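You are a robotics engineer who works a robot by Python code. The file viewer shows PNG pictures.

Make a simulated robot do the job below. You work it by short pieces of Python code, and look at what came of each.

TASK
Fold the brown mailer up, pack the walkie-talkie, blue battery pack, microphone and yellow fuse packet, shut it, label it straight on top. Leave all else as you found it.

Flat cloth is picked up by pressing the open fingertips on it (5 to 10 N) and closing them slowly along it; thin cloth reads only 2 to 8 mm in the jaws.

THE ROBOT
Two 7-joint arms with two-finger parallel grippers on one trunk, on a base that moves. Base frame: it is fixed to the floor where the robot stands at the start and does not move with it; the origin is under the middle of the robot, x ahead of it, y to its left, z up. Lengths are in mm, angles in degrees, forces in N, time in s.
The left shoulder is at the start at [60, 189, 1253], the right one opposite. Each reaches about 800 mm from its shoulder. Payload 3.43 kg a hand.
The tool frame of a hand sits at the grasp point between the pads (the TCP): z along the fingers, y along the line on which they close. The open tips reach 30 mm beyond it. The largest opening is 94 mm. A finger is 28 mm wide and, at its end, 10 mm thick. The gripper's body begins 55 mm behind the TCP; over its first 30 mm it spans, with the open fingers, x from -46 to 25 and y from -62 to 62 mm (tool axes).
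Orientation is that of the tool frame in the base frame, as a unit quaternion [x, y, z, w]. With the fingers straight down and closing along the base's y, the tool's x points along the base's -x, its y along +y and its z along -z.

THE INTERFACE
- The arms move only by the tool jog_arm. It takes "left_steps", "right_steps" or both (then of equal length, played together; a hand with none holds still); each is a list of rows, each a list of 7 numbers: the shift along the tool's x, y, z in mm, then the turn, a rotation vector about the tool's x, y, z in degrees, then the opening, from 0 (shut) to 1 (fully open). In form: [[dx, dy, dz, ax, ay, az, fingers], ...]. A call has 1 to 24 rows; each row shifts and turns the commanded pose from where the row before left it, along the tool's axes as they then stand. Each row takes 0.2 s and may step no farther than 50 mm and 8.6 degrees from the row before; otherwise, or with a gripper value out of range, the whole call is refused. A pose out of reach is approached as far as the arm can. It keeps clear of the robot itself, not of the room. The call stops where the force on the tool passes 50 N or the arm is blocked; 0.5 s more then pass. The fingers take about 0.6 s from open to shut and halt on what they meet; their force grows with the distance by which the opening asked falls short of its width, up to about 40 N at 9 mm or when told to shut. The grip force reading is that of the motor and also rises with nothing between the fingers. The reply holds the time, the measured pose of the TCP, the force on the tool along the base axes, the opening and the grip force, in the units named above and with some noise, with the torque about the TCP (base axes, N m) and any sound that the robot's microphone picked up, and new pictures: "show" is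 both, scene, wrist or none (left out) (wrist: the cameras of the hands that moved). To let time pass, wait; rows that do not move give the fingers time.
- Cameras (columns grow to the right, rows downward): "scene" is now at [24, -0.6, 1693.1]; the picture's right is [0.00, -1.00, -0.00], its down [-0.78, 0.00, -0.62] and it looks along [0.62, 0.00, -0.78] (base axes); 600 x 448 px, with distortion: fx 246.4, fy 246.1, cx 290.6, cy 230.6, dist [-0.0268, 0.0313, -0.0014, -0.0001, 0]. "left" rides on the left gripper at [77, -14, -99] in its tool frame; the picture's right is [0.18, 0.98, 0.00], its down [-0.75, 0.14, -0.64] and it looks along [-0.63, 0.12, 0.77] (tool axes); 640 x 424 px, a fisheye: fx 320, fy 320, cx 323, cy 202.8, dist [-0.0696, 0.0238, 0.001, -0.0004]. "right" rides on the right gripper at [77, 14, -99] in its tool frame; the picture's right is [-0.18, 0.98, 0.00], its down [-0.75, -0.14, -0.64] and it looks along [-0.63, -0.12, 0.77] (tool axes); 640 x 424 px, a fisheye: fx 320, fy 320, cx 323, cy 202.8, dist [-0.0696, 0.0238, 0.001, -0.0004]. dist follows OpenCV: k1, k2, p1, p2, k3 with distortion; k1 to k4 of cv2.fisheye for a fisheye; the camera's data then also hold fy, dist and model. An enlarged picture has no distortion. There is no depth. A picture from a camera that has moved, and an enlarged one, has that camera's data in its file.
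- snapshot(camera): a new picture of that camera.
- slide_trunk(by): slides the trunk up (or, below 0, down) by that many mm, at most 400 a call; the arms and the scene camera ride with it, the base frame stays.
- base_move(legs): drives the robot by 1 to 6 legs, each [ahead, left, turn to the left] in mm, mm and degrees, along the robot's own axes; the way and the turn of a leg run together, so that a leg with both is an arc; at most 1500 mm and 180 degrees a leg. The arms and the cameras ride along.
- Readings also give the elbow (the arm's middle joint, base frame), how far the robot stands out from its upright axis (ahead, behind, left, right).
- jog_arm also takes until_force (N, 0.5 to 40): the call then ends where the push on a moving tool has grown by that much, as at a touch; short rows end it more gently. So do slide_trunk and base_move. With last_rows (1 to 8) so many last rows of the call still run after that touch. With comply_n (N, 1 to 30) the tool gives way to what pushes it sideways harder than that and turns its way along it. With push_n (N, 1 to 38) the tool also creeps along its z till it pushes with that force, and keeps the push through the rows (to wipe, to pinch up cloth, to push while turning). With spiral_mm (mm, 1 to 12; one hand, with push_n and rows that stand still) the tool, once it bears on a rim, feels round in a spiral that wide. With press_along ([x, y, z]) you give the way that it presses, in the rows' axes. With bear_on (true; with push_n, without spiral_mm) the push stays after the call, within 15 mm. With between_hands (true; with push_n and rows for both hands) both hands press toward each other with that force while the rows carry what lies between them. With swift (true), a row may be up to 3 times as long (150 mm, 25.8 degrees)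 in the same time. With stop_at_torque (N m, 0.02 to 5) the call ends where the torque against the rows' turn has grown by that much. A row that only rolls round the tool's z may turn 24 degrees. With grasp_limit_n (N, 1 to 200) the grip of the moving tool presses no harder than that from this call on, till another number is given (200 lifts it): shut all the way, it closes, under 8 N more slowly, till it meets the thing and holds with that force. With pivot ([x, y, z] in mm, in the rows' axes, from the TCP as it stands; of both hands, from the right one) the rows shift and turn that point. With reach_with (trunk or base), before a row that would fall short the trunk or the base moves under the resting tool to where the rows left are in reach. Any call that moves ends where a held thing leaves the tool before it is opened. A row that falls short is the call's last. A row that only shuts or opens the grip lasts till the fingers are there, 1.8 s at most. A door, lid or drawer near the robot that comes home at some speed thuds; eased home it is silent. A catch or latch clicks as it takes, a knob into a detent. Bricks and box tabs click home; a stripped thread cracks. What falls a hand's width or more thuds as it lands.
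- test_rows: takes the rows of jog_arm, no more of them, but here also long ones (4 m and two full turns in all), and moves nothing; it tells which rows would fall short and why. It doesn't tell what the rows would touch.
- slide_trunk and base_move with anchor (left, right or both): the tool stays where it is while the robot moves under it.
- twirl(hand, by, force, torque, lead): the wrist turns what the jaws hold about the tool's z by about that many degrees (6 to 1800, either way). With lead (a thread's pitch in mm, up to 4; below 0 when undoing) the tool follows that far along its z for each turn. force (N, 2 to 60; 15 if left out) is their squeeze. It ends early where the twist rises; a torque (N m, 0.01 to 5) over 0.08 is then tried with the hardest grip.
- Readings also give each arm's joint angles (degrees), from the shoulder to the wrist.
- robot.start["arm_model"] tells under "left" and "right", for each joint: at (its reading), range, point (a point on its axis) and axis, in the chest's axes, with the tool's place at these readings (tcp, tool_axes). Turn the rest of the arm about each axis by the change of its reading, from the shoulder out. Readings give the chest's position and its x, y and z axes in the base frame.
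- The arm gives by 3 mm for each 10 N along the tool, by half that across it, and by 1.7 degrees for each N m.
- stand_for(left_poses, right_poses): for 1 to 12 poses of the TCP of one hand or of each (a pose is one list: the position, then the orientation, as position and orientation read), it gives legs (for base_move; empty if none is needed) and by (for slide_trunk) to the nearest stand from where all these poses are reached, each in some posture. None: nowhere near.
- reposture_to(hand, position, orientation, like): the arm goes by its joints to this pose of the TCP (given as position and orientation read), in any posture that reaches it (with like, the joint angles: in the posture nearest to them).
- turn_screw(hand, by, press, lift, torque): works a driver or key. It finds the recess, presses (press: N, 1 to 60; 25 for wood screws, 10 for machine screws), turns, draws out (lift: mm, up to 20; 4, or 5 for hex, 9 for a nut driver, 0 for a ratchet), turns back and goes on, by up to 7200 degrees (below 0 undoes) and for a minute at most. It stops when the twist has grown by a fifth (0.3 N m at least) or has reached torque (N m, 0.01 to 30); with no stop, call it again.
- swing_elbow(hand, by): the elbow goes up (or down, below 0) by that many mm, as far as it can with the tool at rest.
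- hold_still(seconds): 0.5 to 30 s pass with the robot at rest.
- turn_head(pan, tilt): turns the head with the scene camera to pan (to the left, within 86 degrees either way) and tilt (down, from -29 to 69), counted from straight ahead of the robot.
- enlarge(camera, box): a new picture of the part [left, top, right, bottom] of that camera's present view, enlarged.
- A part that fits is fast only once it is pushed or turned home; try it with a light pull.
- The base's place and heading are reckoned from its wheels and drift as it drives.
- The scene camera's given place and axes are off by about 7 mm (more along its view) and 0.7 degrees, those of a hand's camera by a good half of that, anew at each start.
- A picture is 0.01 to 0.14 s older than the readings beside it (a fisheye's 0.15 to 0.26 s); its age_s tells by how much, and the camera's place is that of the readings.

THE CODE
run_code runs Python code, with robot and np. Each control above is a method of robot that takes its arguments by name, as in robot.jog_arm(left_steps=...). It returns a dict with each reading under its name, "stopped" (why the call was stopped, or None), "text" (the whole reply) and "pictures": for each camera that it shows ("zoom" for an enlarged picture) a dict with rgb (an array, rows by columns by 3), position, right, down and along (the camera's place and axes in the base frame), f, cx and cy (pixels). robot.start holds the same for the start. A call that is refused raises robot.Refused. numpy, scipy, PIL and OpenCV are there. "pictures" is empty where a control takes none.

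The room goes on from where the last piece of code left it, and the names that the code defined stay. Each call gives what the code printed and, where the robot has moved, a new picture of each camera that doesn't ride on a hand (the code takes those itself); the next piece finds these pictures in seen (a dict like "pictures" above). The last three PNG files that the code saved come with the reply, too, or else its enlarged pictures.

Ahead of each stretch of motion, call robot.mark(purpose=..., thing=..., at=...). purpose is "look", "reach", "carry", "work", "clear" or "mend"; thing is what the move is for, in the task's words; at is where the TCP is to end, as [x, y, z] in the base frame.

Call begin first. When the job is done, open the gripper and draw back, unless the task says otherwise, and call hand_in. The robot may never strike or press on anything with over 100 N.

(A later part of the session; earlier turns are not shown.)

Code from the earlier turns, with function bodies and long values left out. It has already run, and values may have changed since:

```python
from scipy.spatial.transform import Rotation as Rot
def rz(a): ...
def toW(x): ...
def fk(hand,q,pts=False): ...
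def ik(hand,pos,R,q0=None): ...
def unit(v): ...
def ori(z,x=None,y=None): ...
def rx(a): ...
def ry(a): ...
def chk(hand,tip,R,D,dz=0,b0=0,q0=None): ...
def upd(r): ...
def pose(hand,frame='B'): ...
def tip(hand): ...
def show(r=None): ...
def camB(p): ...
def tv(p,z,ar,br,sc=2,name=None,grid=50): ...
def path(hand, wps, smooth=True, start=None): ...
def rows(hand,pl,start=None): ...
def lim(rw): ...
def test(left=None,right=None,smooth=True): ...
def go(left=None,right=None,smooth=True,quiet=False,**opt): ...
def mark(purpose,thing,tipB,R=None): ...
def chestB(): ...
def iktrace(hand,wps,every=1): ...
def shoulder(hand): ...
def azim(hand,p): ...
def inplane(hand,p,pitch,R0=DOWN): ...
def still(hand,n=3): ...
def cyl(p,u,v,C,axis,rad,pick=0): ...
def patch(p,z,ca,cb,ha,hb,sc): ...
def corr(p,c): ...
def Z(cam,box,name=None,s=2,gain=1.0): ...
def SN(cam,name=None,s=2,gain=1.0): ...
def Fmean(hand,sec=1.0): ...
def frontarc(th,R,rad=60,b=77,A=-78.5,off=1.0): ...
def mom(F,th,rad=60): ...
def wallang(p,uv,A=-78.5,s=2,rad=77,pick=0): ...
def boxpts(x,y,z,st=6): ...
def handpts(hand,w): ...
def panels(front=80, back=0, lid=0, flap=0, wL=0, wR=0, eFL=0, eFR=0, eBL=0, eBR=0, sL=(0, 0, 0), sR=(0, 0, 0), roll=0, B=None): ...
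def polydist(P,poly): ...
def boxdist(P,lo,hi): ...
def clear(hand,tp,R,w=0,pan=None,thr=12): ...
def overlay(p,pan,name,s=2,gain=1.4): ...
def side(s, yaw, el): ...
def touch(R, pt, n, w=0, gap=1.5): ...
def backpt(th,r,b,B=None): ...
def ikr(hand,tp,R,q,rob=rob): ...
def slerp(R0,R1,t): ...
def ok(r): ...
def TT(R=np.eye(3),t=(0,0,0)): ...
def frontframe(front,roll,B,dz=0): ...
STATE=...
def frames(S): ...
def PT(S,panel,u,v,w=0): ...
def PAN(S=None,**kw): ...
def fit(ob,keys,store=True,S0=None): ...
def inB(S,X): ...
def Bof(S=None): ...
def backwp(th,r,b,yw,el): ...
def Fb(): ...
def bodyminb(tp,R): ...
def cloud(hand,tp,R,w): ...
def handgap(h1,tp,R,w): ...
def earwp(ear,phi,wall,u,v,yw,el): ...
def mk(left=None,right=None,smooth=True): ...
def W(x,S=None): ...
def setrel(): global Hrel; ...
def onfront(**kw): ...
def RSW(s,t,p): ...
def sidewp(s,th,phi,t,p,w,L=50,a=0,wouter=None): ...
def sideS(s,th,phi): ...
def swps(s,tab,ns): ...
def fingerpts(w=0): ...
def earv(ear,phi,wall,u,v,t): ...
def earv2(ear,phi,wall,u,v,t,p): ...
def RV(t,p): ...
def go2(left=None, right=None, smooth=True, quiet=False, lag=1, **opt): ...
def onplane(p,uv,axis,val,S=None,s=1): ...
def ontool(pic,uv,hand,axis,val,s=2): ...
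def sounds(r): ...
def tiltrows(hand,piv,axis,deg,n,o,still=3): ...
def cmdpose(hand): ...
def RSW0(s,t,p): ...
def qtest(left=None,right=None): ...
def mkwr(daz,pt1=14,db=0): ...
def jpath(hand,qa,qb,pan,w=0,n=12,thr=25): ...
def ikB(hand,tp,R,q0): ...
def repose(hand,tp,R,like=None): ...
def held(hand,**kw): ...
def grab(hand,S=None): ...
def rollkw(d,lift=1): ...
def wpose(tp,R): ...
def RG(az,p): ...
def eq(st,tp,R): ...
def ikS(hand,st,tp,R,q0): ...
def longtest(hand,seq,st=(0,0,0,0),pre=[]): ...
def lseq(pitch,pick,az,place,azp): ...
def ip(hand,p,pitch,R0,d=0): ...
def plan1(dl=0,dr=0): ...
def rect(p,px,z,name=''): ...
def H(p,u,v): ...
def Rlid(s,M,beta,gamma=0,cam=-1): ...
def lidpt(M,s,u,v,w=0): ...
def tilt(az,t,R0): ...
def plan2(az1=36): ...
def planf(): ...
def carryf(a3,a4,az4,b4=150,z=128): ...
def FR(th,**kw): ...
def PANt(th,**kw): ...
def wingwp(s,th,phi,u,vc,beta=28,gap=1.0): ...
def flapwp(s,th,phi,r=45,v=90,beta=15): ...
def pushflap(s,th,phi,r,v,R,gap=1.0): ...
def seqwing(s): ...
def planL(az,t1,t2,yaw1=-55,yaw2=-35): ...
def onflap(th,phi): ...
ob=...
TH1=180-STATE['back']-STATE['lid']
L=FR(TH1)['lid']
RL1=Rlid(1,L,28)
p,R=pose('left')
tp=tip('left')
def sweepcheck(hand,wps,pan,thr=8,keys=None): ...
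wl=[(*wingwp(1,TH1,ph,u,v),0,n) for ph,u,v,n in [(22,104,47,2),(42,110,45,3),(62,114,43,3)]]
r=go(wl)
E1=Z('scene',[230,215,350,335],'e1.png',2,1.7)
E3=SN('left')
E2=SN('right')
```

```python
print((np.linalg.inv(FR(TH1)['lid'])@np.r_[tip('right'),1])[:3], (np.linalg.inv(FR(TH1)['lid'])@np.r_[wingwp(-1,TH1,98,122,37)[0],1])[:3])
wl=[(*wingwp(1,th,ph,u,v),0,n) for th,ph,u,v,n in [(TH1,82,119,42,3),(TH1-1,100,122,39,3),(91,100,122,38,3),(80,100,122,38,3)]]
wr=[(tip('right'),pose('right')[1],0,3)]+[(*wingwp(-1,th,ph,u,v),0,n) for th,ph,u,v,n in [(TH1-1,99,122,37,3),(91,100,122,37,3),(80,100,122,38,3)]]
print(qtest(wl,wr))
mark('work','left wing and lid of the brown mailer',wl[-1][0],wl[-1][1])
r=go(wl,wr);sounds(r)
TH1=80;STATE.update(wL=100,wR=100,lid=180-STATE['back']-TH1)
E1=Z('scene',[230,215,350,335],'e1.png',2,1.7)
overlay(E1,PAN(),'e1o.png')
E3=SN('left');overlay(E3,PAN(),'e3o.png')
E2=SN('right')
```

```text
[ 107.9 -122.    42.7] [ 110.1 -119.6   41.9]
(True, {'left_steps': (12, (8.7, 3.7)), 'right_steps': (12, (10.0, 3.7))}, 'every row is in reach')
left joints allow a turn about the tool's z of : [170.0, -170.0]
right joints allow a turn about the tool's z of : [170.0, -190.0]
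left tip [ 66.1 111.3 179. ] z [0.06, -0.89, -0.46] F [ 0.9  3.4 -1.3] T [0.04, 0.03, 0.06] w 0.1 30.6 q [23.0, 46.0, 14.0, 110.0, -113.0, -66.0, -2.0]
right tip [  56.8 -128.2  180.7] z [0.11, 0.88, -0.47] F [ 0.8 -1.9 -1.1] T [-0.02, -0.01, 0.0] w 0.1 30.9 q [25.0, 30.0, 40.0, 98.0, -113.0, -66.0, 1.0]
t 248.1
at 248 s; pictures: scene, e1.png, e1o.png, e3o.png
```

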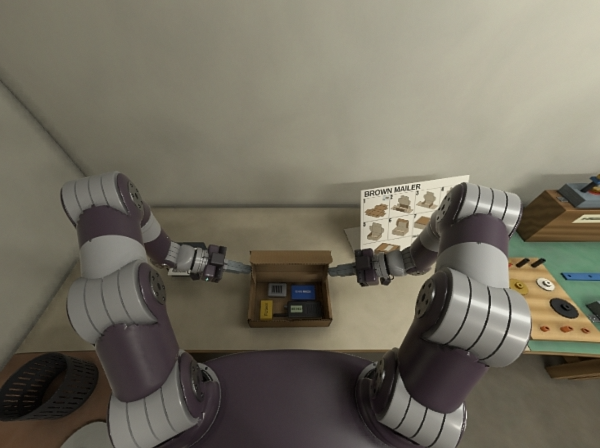

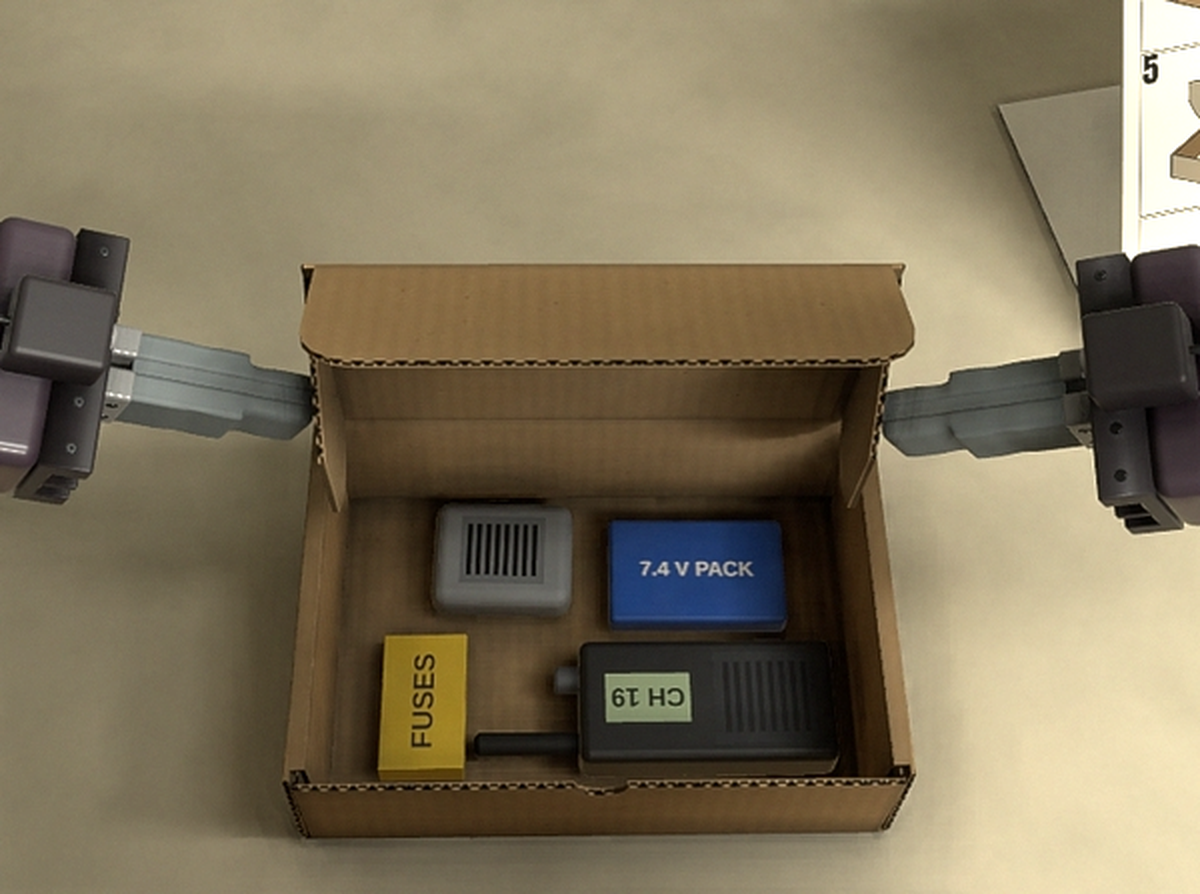

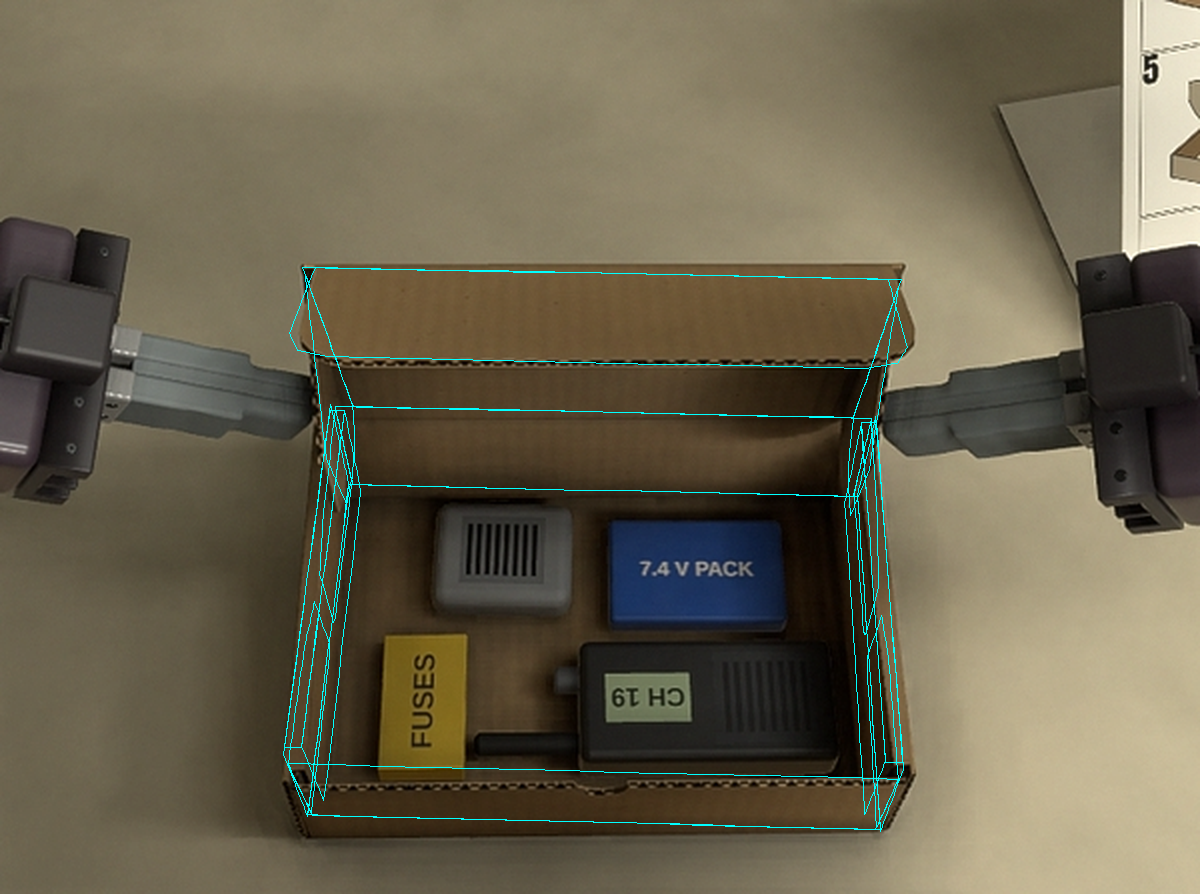

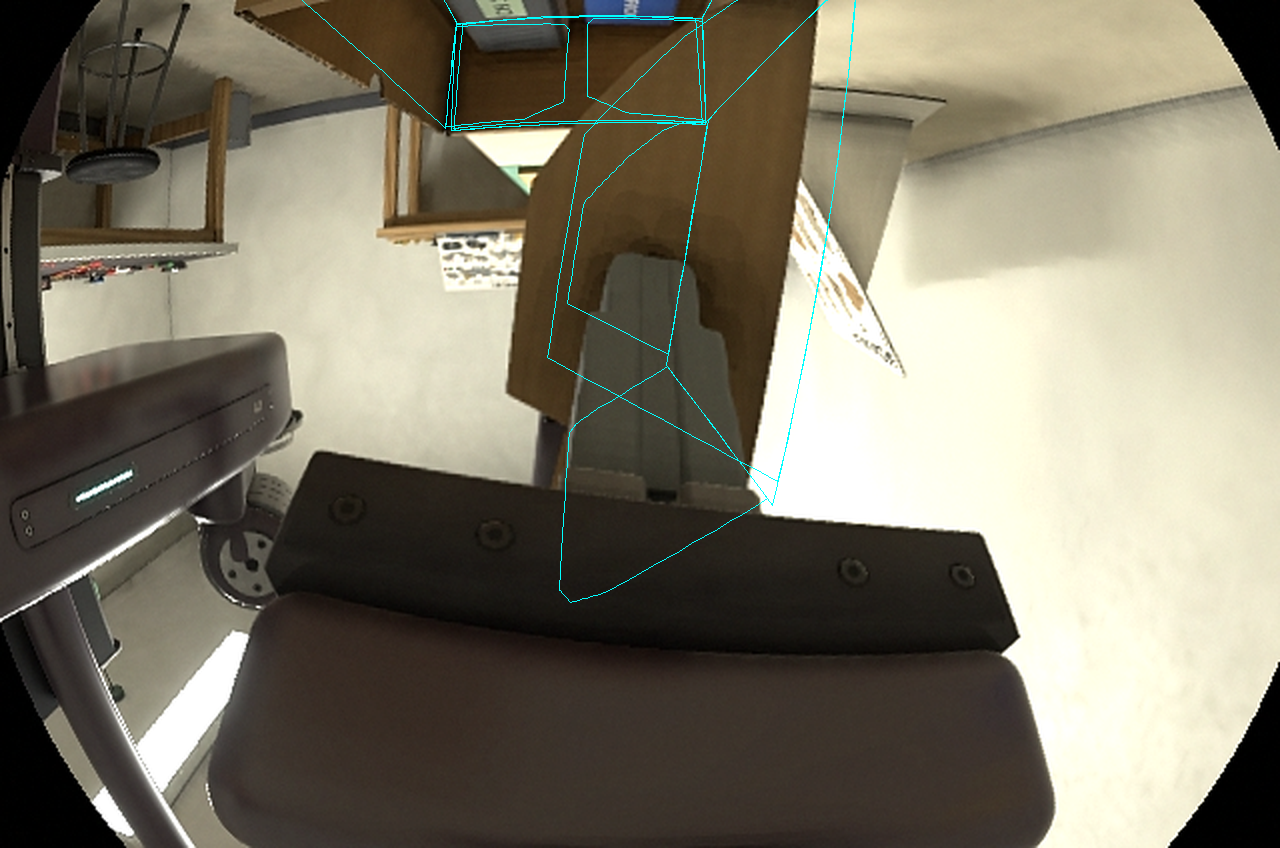

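```python
ob=[(E1,(288,787),'front',-77.3,125.5,0),(E1,(911,780),'front',-77.3,-125.5,0),
(E1,(306,838),'base',-82,127,-1),(E1,(886,830),'base',-82,-127,-1),
(E1,(349,498),'base',80,119,1),(E1,(834,494),'base',80,-119,1),
(E1,(303,266),'lid',160,117,0),(E1,(905,265),'lid',160,-117,0),
(E1,(336,511),'wL',68,68,0),(E1,(851,505),'wR',68,-68,0),
(E1,(335,361),'flap',71.5,95,0),(E1,(884,364),'flap',71.5,-95,0),
(E3,(507,391),'wL',130,68,0),(E3,(533,181),'wL',68,68,0),(E3,(447,134),'front',-77.3,-125.5,0)]
fit(ob,['a','b','yaw','lid','wL','wR','flap'],store=False)
fit(ob,['a','b','yaw','lid','wL','wR','flap','roll','pitch'],store=True)
overlay(E1,PAN(),'e1o.png');overlay(E2,PAN(),'e2o.png');overlay(E3,PAN(),'e3o.png')
TH1=180-STATE['back']-STATE['lid'];print(TH1)
for hd in('left','right'): print((np.linalg.inv(FR(TH1)['lid'])@np.r_[tip(hd),1])[:3])
```

```text
{'a': 36.0, 'b': -9.2, 'yaw': 0.3, 'lid': 7.1, 'wL': 95.0, 'wR': 100.9, 'flap': 55.6} res [ 3.2  0.7  4.7  1.8  6.1  2.7  2.3  3.6  3.   1.1  1.8  6.3  7.2 10.9  2.7]
{'a': 36.6, 'b': -6.4, 'yaw': 0.7, 'lid': 7.5, 'wL': 96.6, 'wR': 102.0, 'flap': 52.8, 'roll': 1.5, 'pitch': 1.3} res [2.2 0.8 1.4 1.1 0.8 1.9 1.4 1.  1.9 1.6 2.1 1.3 3.8 2.9 2.8]
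82.73149620040691
[ 96.6 121.8  34.9]
[ 106.4 -117.3   46. ]
at 248 s; pictures: e1o.png, e2o.png, e3o.png
```

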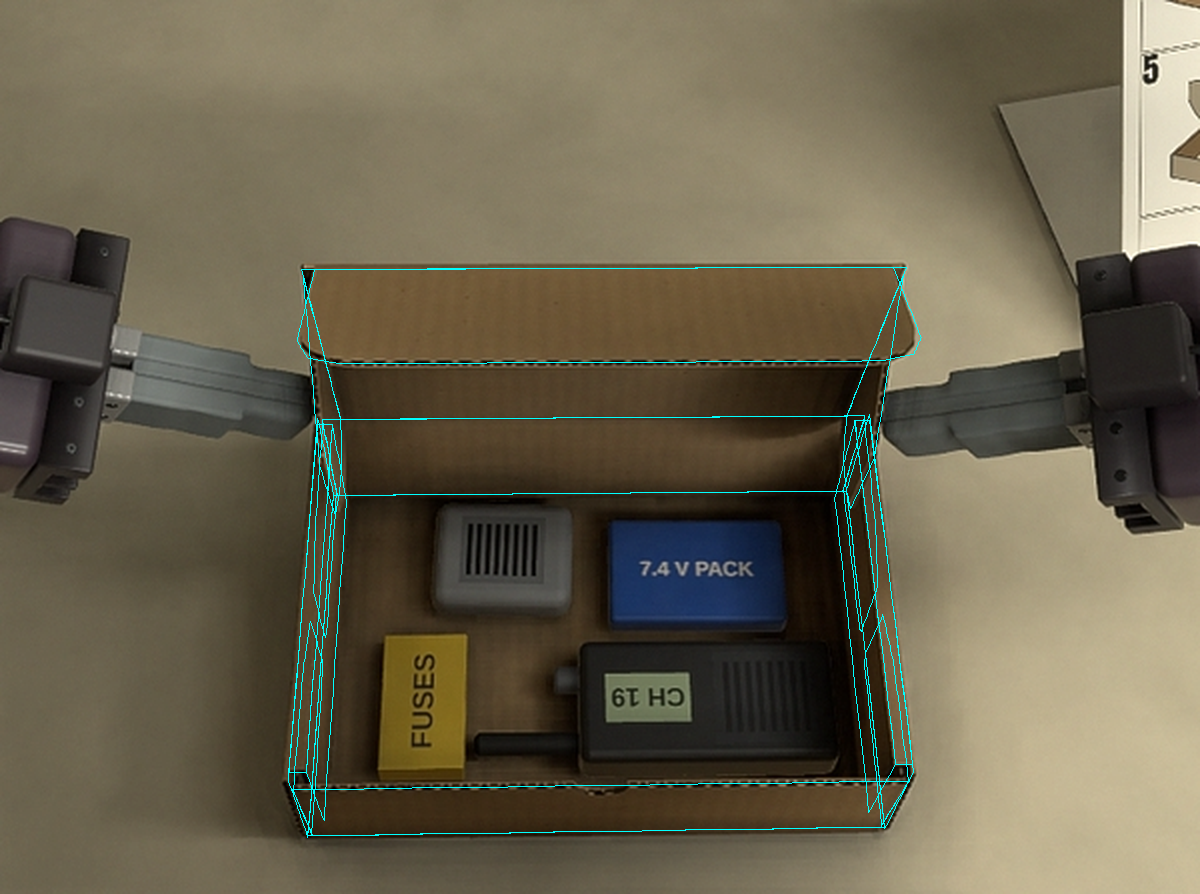

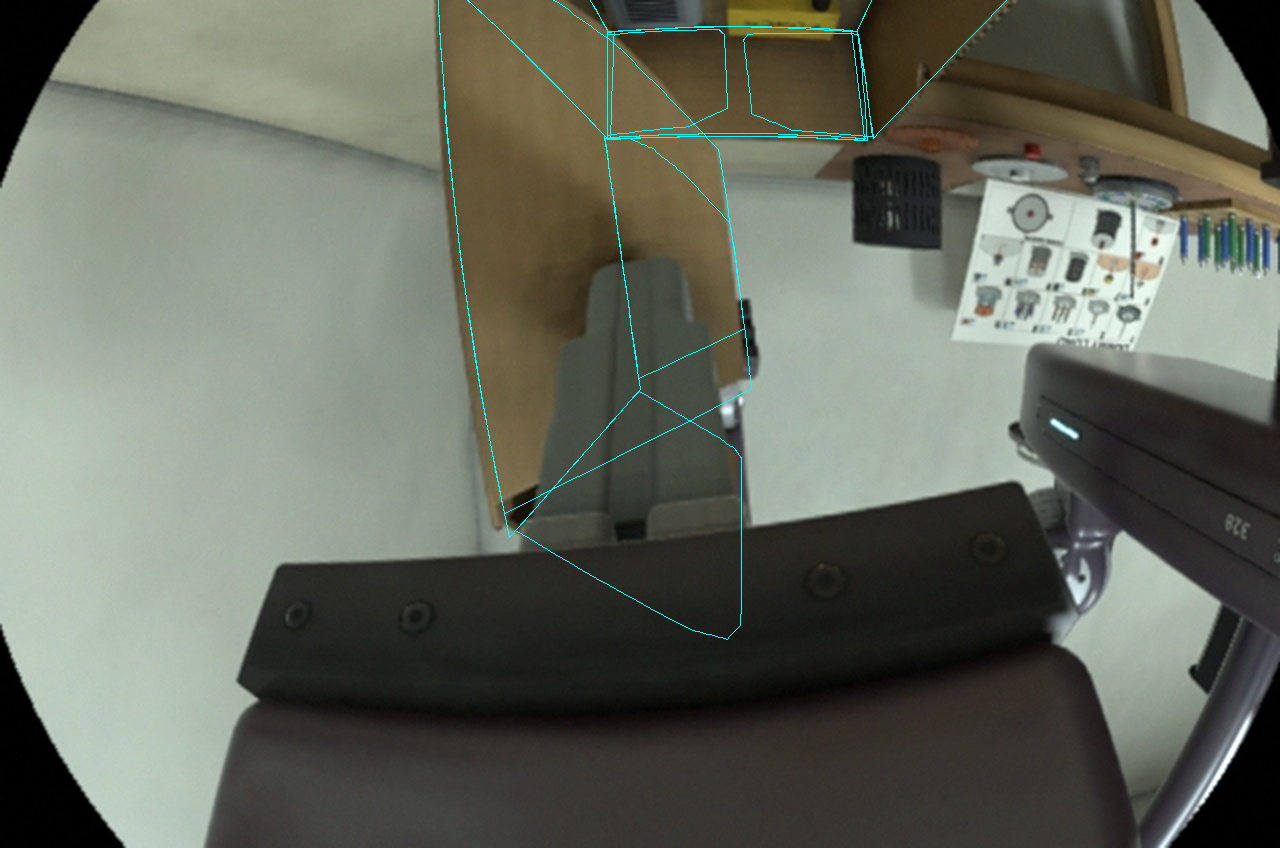

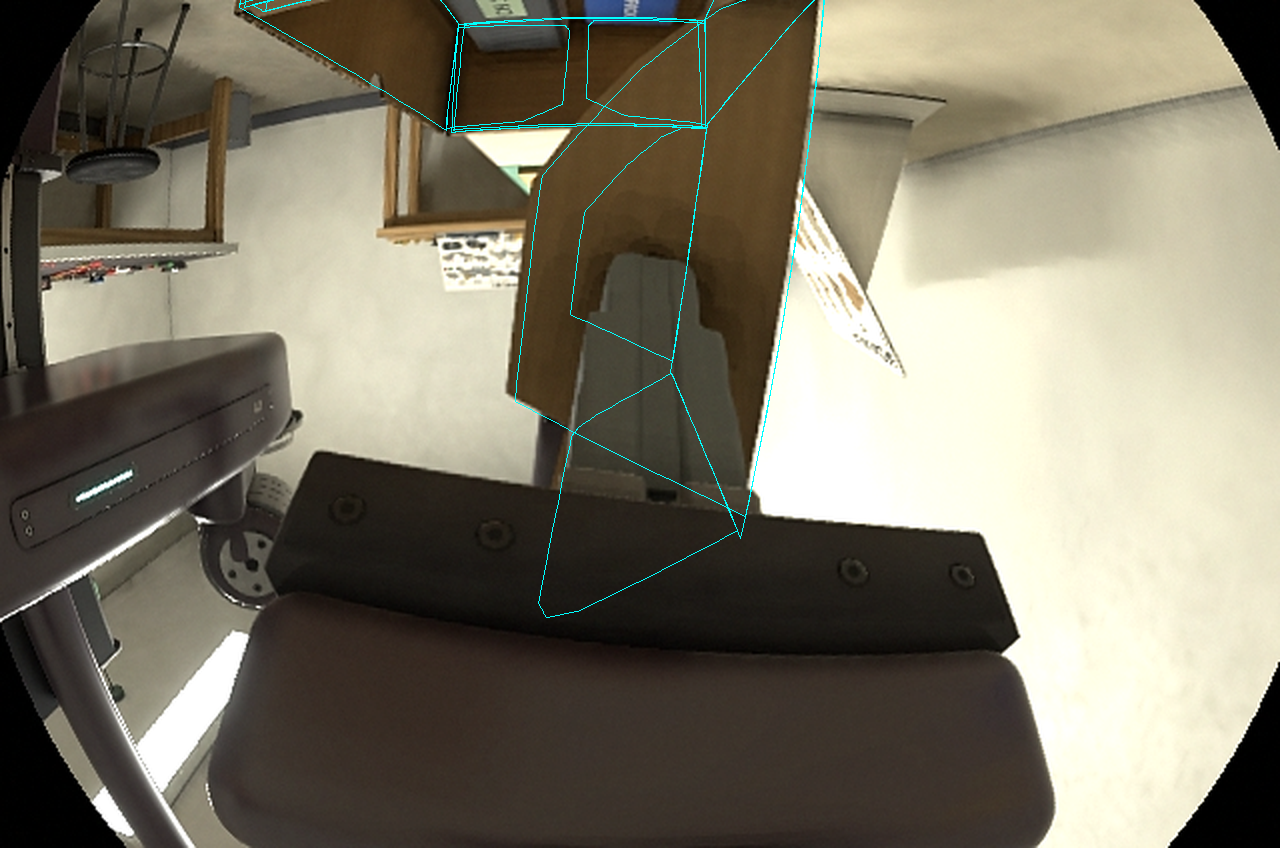

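```python
Lc=FR(TH1)['lid'];HL={hd:np.linalg.inv(Lc)@TT(pose(hd)[1],tip(hd)) for hd in('left','right')}
STATE.update(roll=0,pitch=0)
def onlid(hd,th,d=(0,0,0)):
    s=1 if hd=='left' else -1;L=FR(th)['lid'];x=HL[hd][:3,3]+np.array(d)*[1,s,1]
    return (L@np.r_[x,1])[:3],Rlid(s,L,28)
wl=[(*onlid('left',th,d),0,n) for th,d,n in [(74,(-1,-1,0),3),(63,(-1,-1.5,0),3)]]
wr=[(*onlid('right',th,d),0,n) for th,d,n in [(74,(0,0,0),3),(63,(0,0,0),3)]]
print([w[0] for w in wl],[w[0] for w in wr],qtest(wl,wr))
mark('work','lid of the brown mailer',wl[-1][0],wl[-1][1])
r=go(wl,wr);sounds(r)
TH1=64;STATE.update(lid=180-STATE['back']-TH1)
E1=Z('scene',[230,215,350,335],'e1.png',2,1.7)
E3=SN('left');overlay(E3,PAN(),'e3o.png')
E2=SN('right');overlay(E2,PAN(),'e2o.png')
```

```text
[array([ 56.8, 114.8, 160.8]), array([ 42.2, 114.1, 147.9])] [array([  46.2, -123.6,  168.2]), array([  30.5, -123.8,  152.5])] (True, {'left_steps': (6, (7.8, 3.7)), 'right_steps': (6, (9.0, 3.7))}, 'every row is in reach')
left joints allow a turn about the tool's z of : [140.0, -210.0]
right joints allow a turn about the tool's z of : [210.0, -160.0]
left tip [ 43.2 114.5 147.9] z [0.22, -0.88, -0.42] F [ 1.   1.8 -1.2] T [0.02, 0.05, 0.06] w 0.1 30.4 q [28.0, 47.0, 24.0, 113.0, -102.0, -64.0, -34.0]
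right tip [  30.5 -123.4  153.2] z [0.2, 0.89, -0.42] F [ 0.  -1.4  1.1] T [0.04, -0.0, -0.01] w 0.1 31.2 q [29.0, 31.0, 50.0, 98.0, -106.0, -66.0, -29.0]
t 249.8
at 250 s; pictures: scene, e1.png, e3o.png, e2o.png
```

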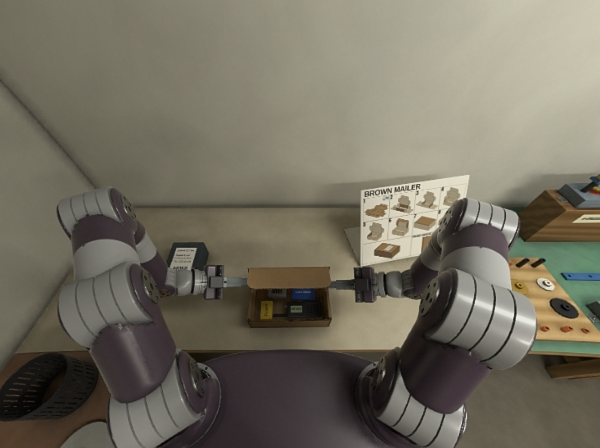

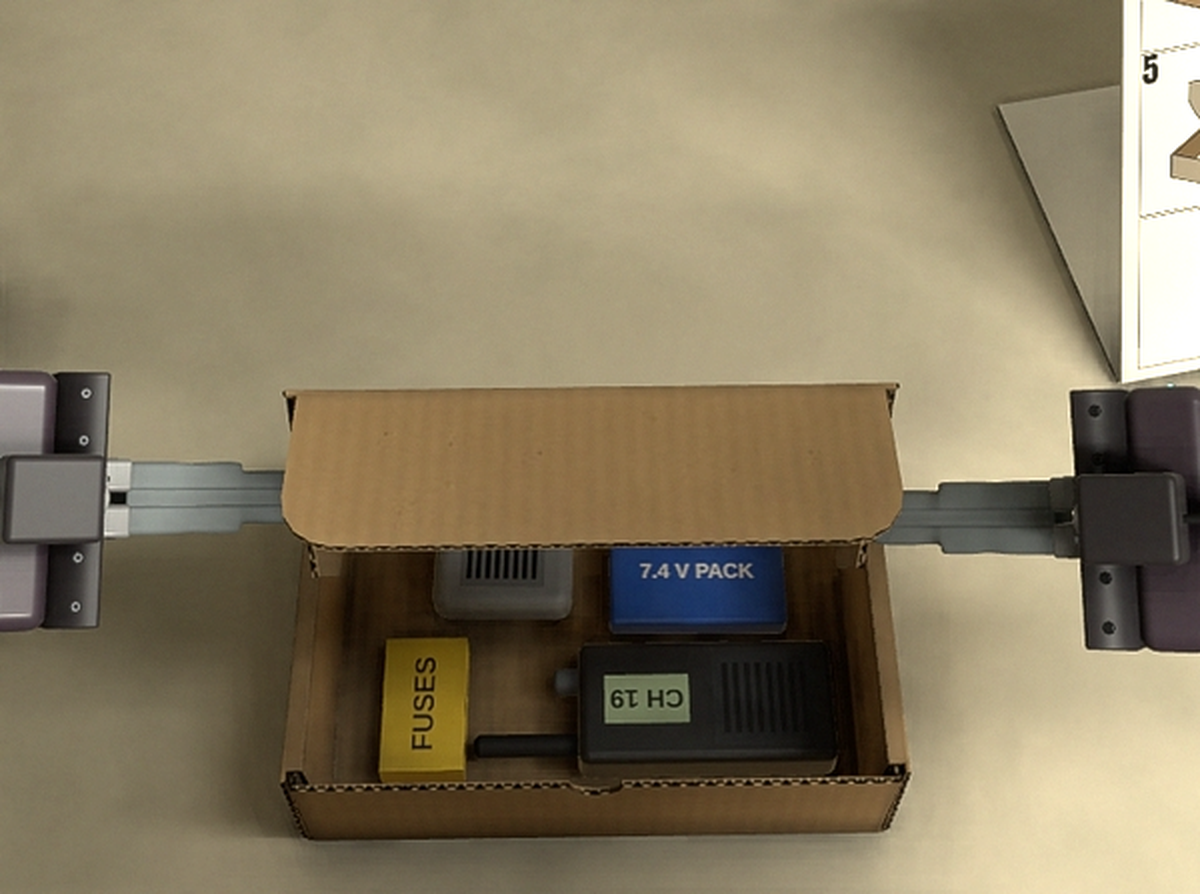

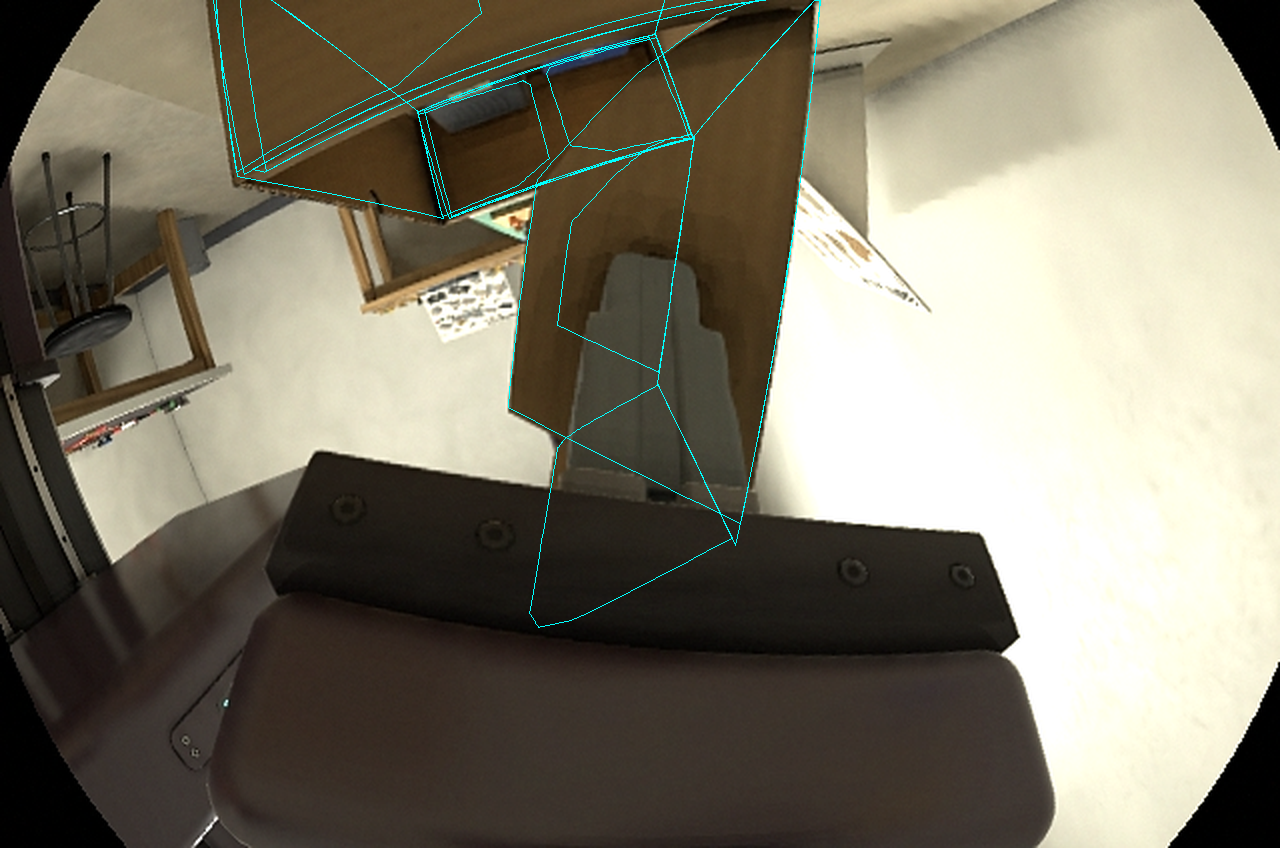

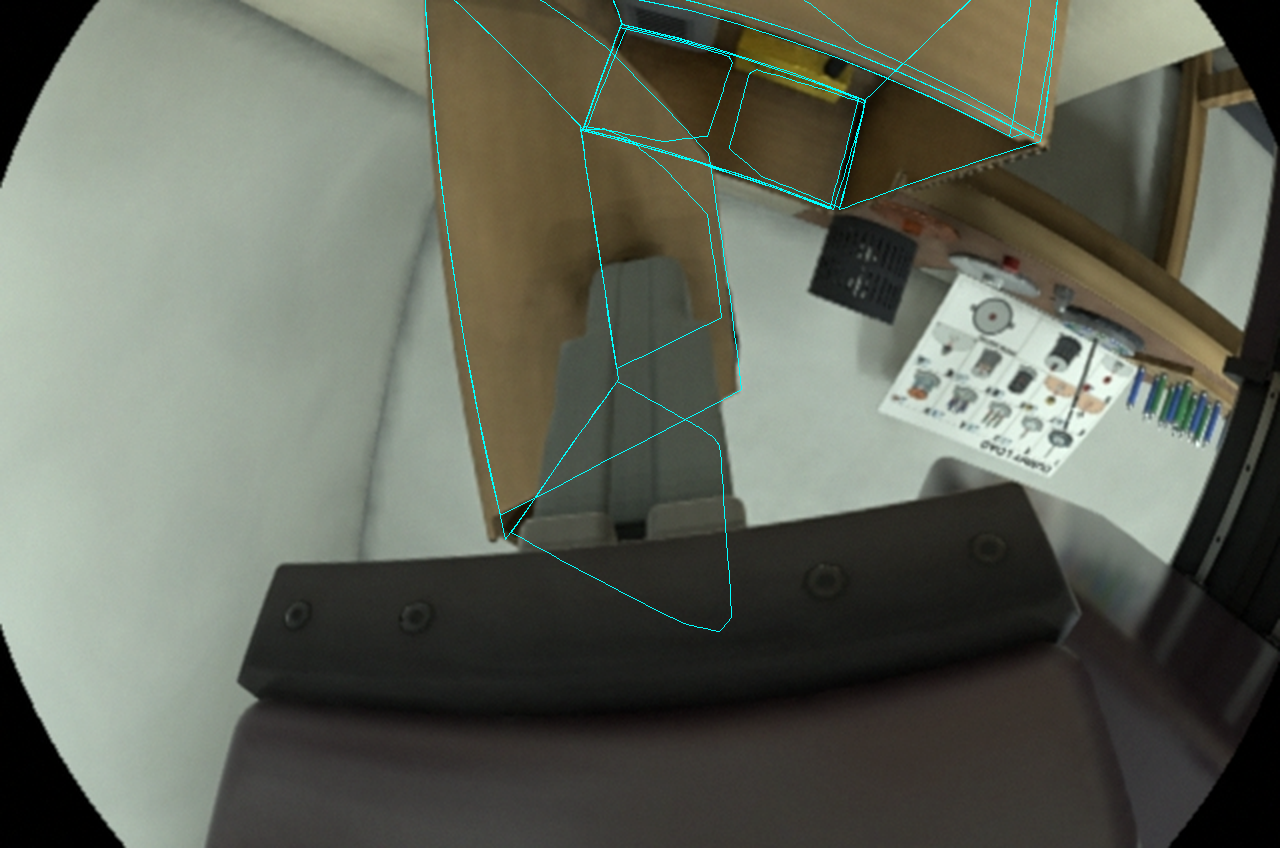

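```python
wl=[(*onlid('left',th,d),0,n) for th,d,n in [(52,(-1,-1.5,0),3),(40,(-1,-1.5,0),3)]]
wr=[(*onlid('right',th,d),0,n) for th,d,n in [(52,(0,0,0),3),(40,(0,0,0),3)]]
print([w[0] for w in wl],[w[0] for w in wr],qtest(wl,wr))
P40=PANt(40)
for hd,w in(('left',wl),('right',wr)): print(clear(hd,w[-1][0],w[-1][1],0,{k:P40[k] for k in('rimL','rimR','outL','outR','front','flap')},25))
assert qtest(wl,wr)[0]
mark('work','lid of the brown mailer',wl[-1][0],wl[-1][1])
r=go(wl,wr);sounds(r)
TH1=41;STATE.update(lid=180-STATE['back']-TH1)
E1=Z('scene',[230,225,350,345],'e1.png',2,1.7)
E3=SN('left');overlay(E3,PAN(),'e3o.png')
E2=SN('right');overlay(E2,PAN(),'e2o.png')
```

```text
[array([ 30.3, 113.9, 132.4]), array([ 21. , 113.8, 113.3])] [array([  18. , -123.9,  134.1]), array([   8.7, -124. ,  111.7])] (True, {'left_steps': (6, (8.2, 4.0)), 'right_steps': (6, (9.2, 4.0))}, 'every row is in reach')
{'tip/rimL': 17, 'tip/outL': 17}
{'tip/rimR': 16, 'tip/outR': 16, 'finger/rimR': 23, 'finger/outR': 23}
left joints allow a turn about the tool's z of : [110.0, -250.0]
right joints allow a turn about the tool's z of : [250.0, -120.0]
left tip [ 22.2 112.8 114. ] z [0.37, -0.88, -0.3] F [0.2 2.  0.9] T [-0.03, -0.03, 0.03] w 0.1 30.7 q [34.0, 54.0, 35.0, 108.0, -96.0, -70.0, -71.0]
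right tip [   8.8 -124.7  111.3] z [0.35, 0.89, -0.3] F [-0.9 -2.8  1.4] T [0.02, -0.02, -0.04] w 0.1 30.8 q [35.0, 39.0, 62.0, 89.0, -101.0, -70.0, -63.0]
t 251.6
at 252 s; pictures: scene, e1.png, e3o.png, e2o.png
```

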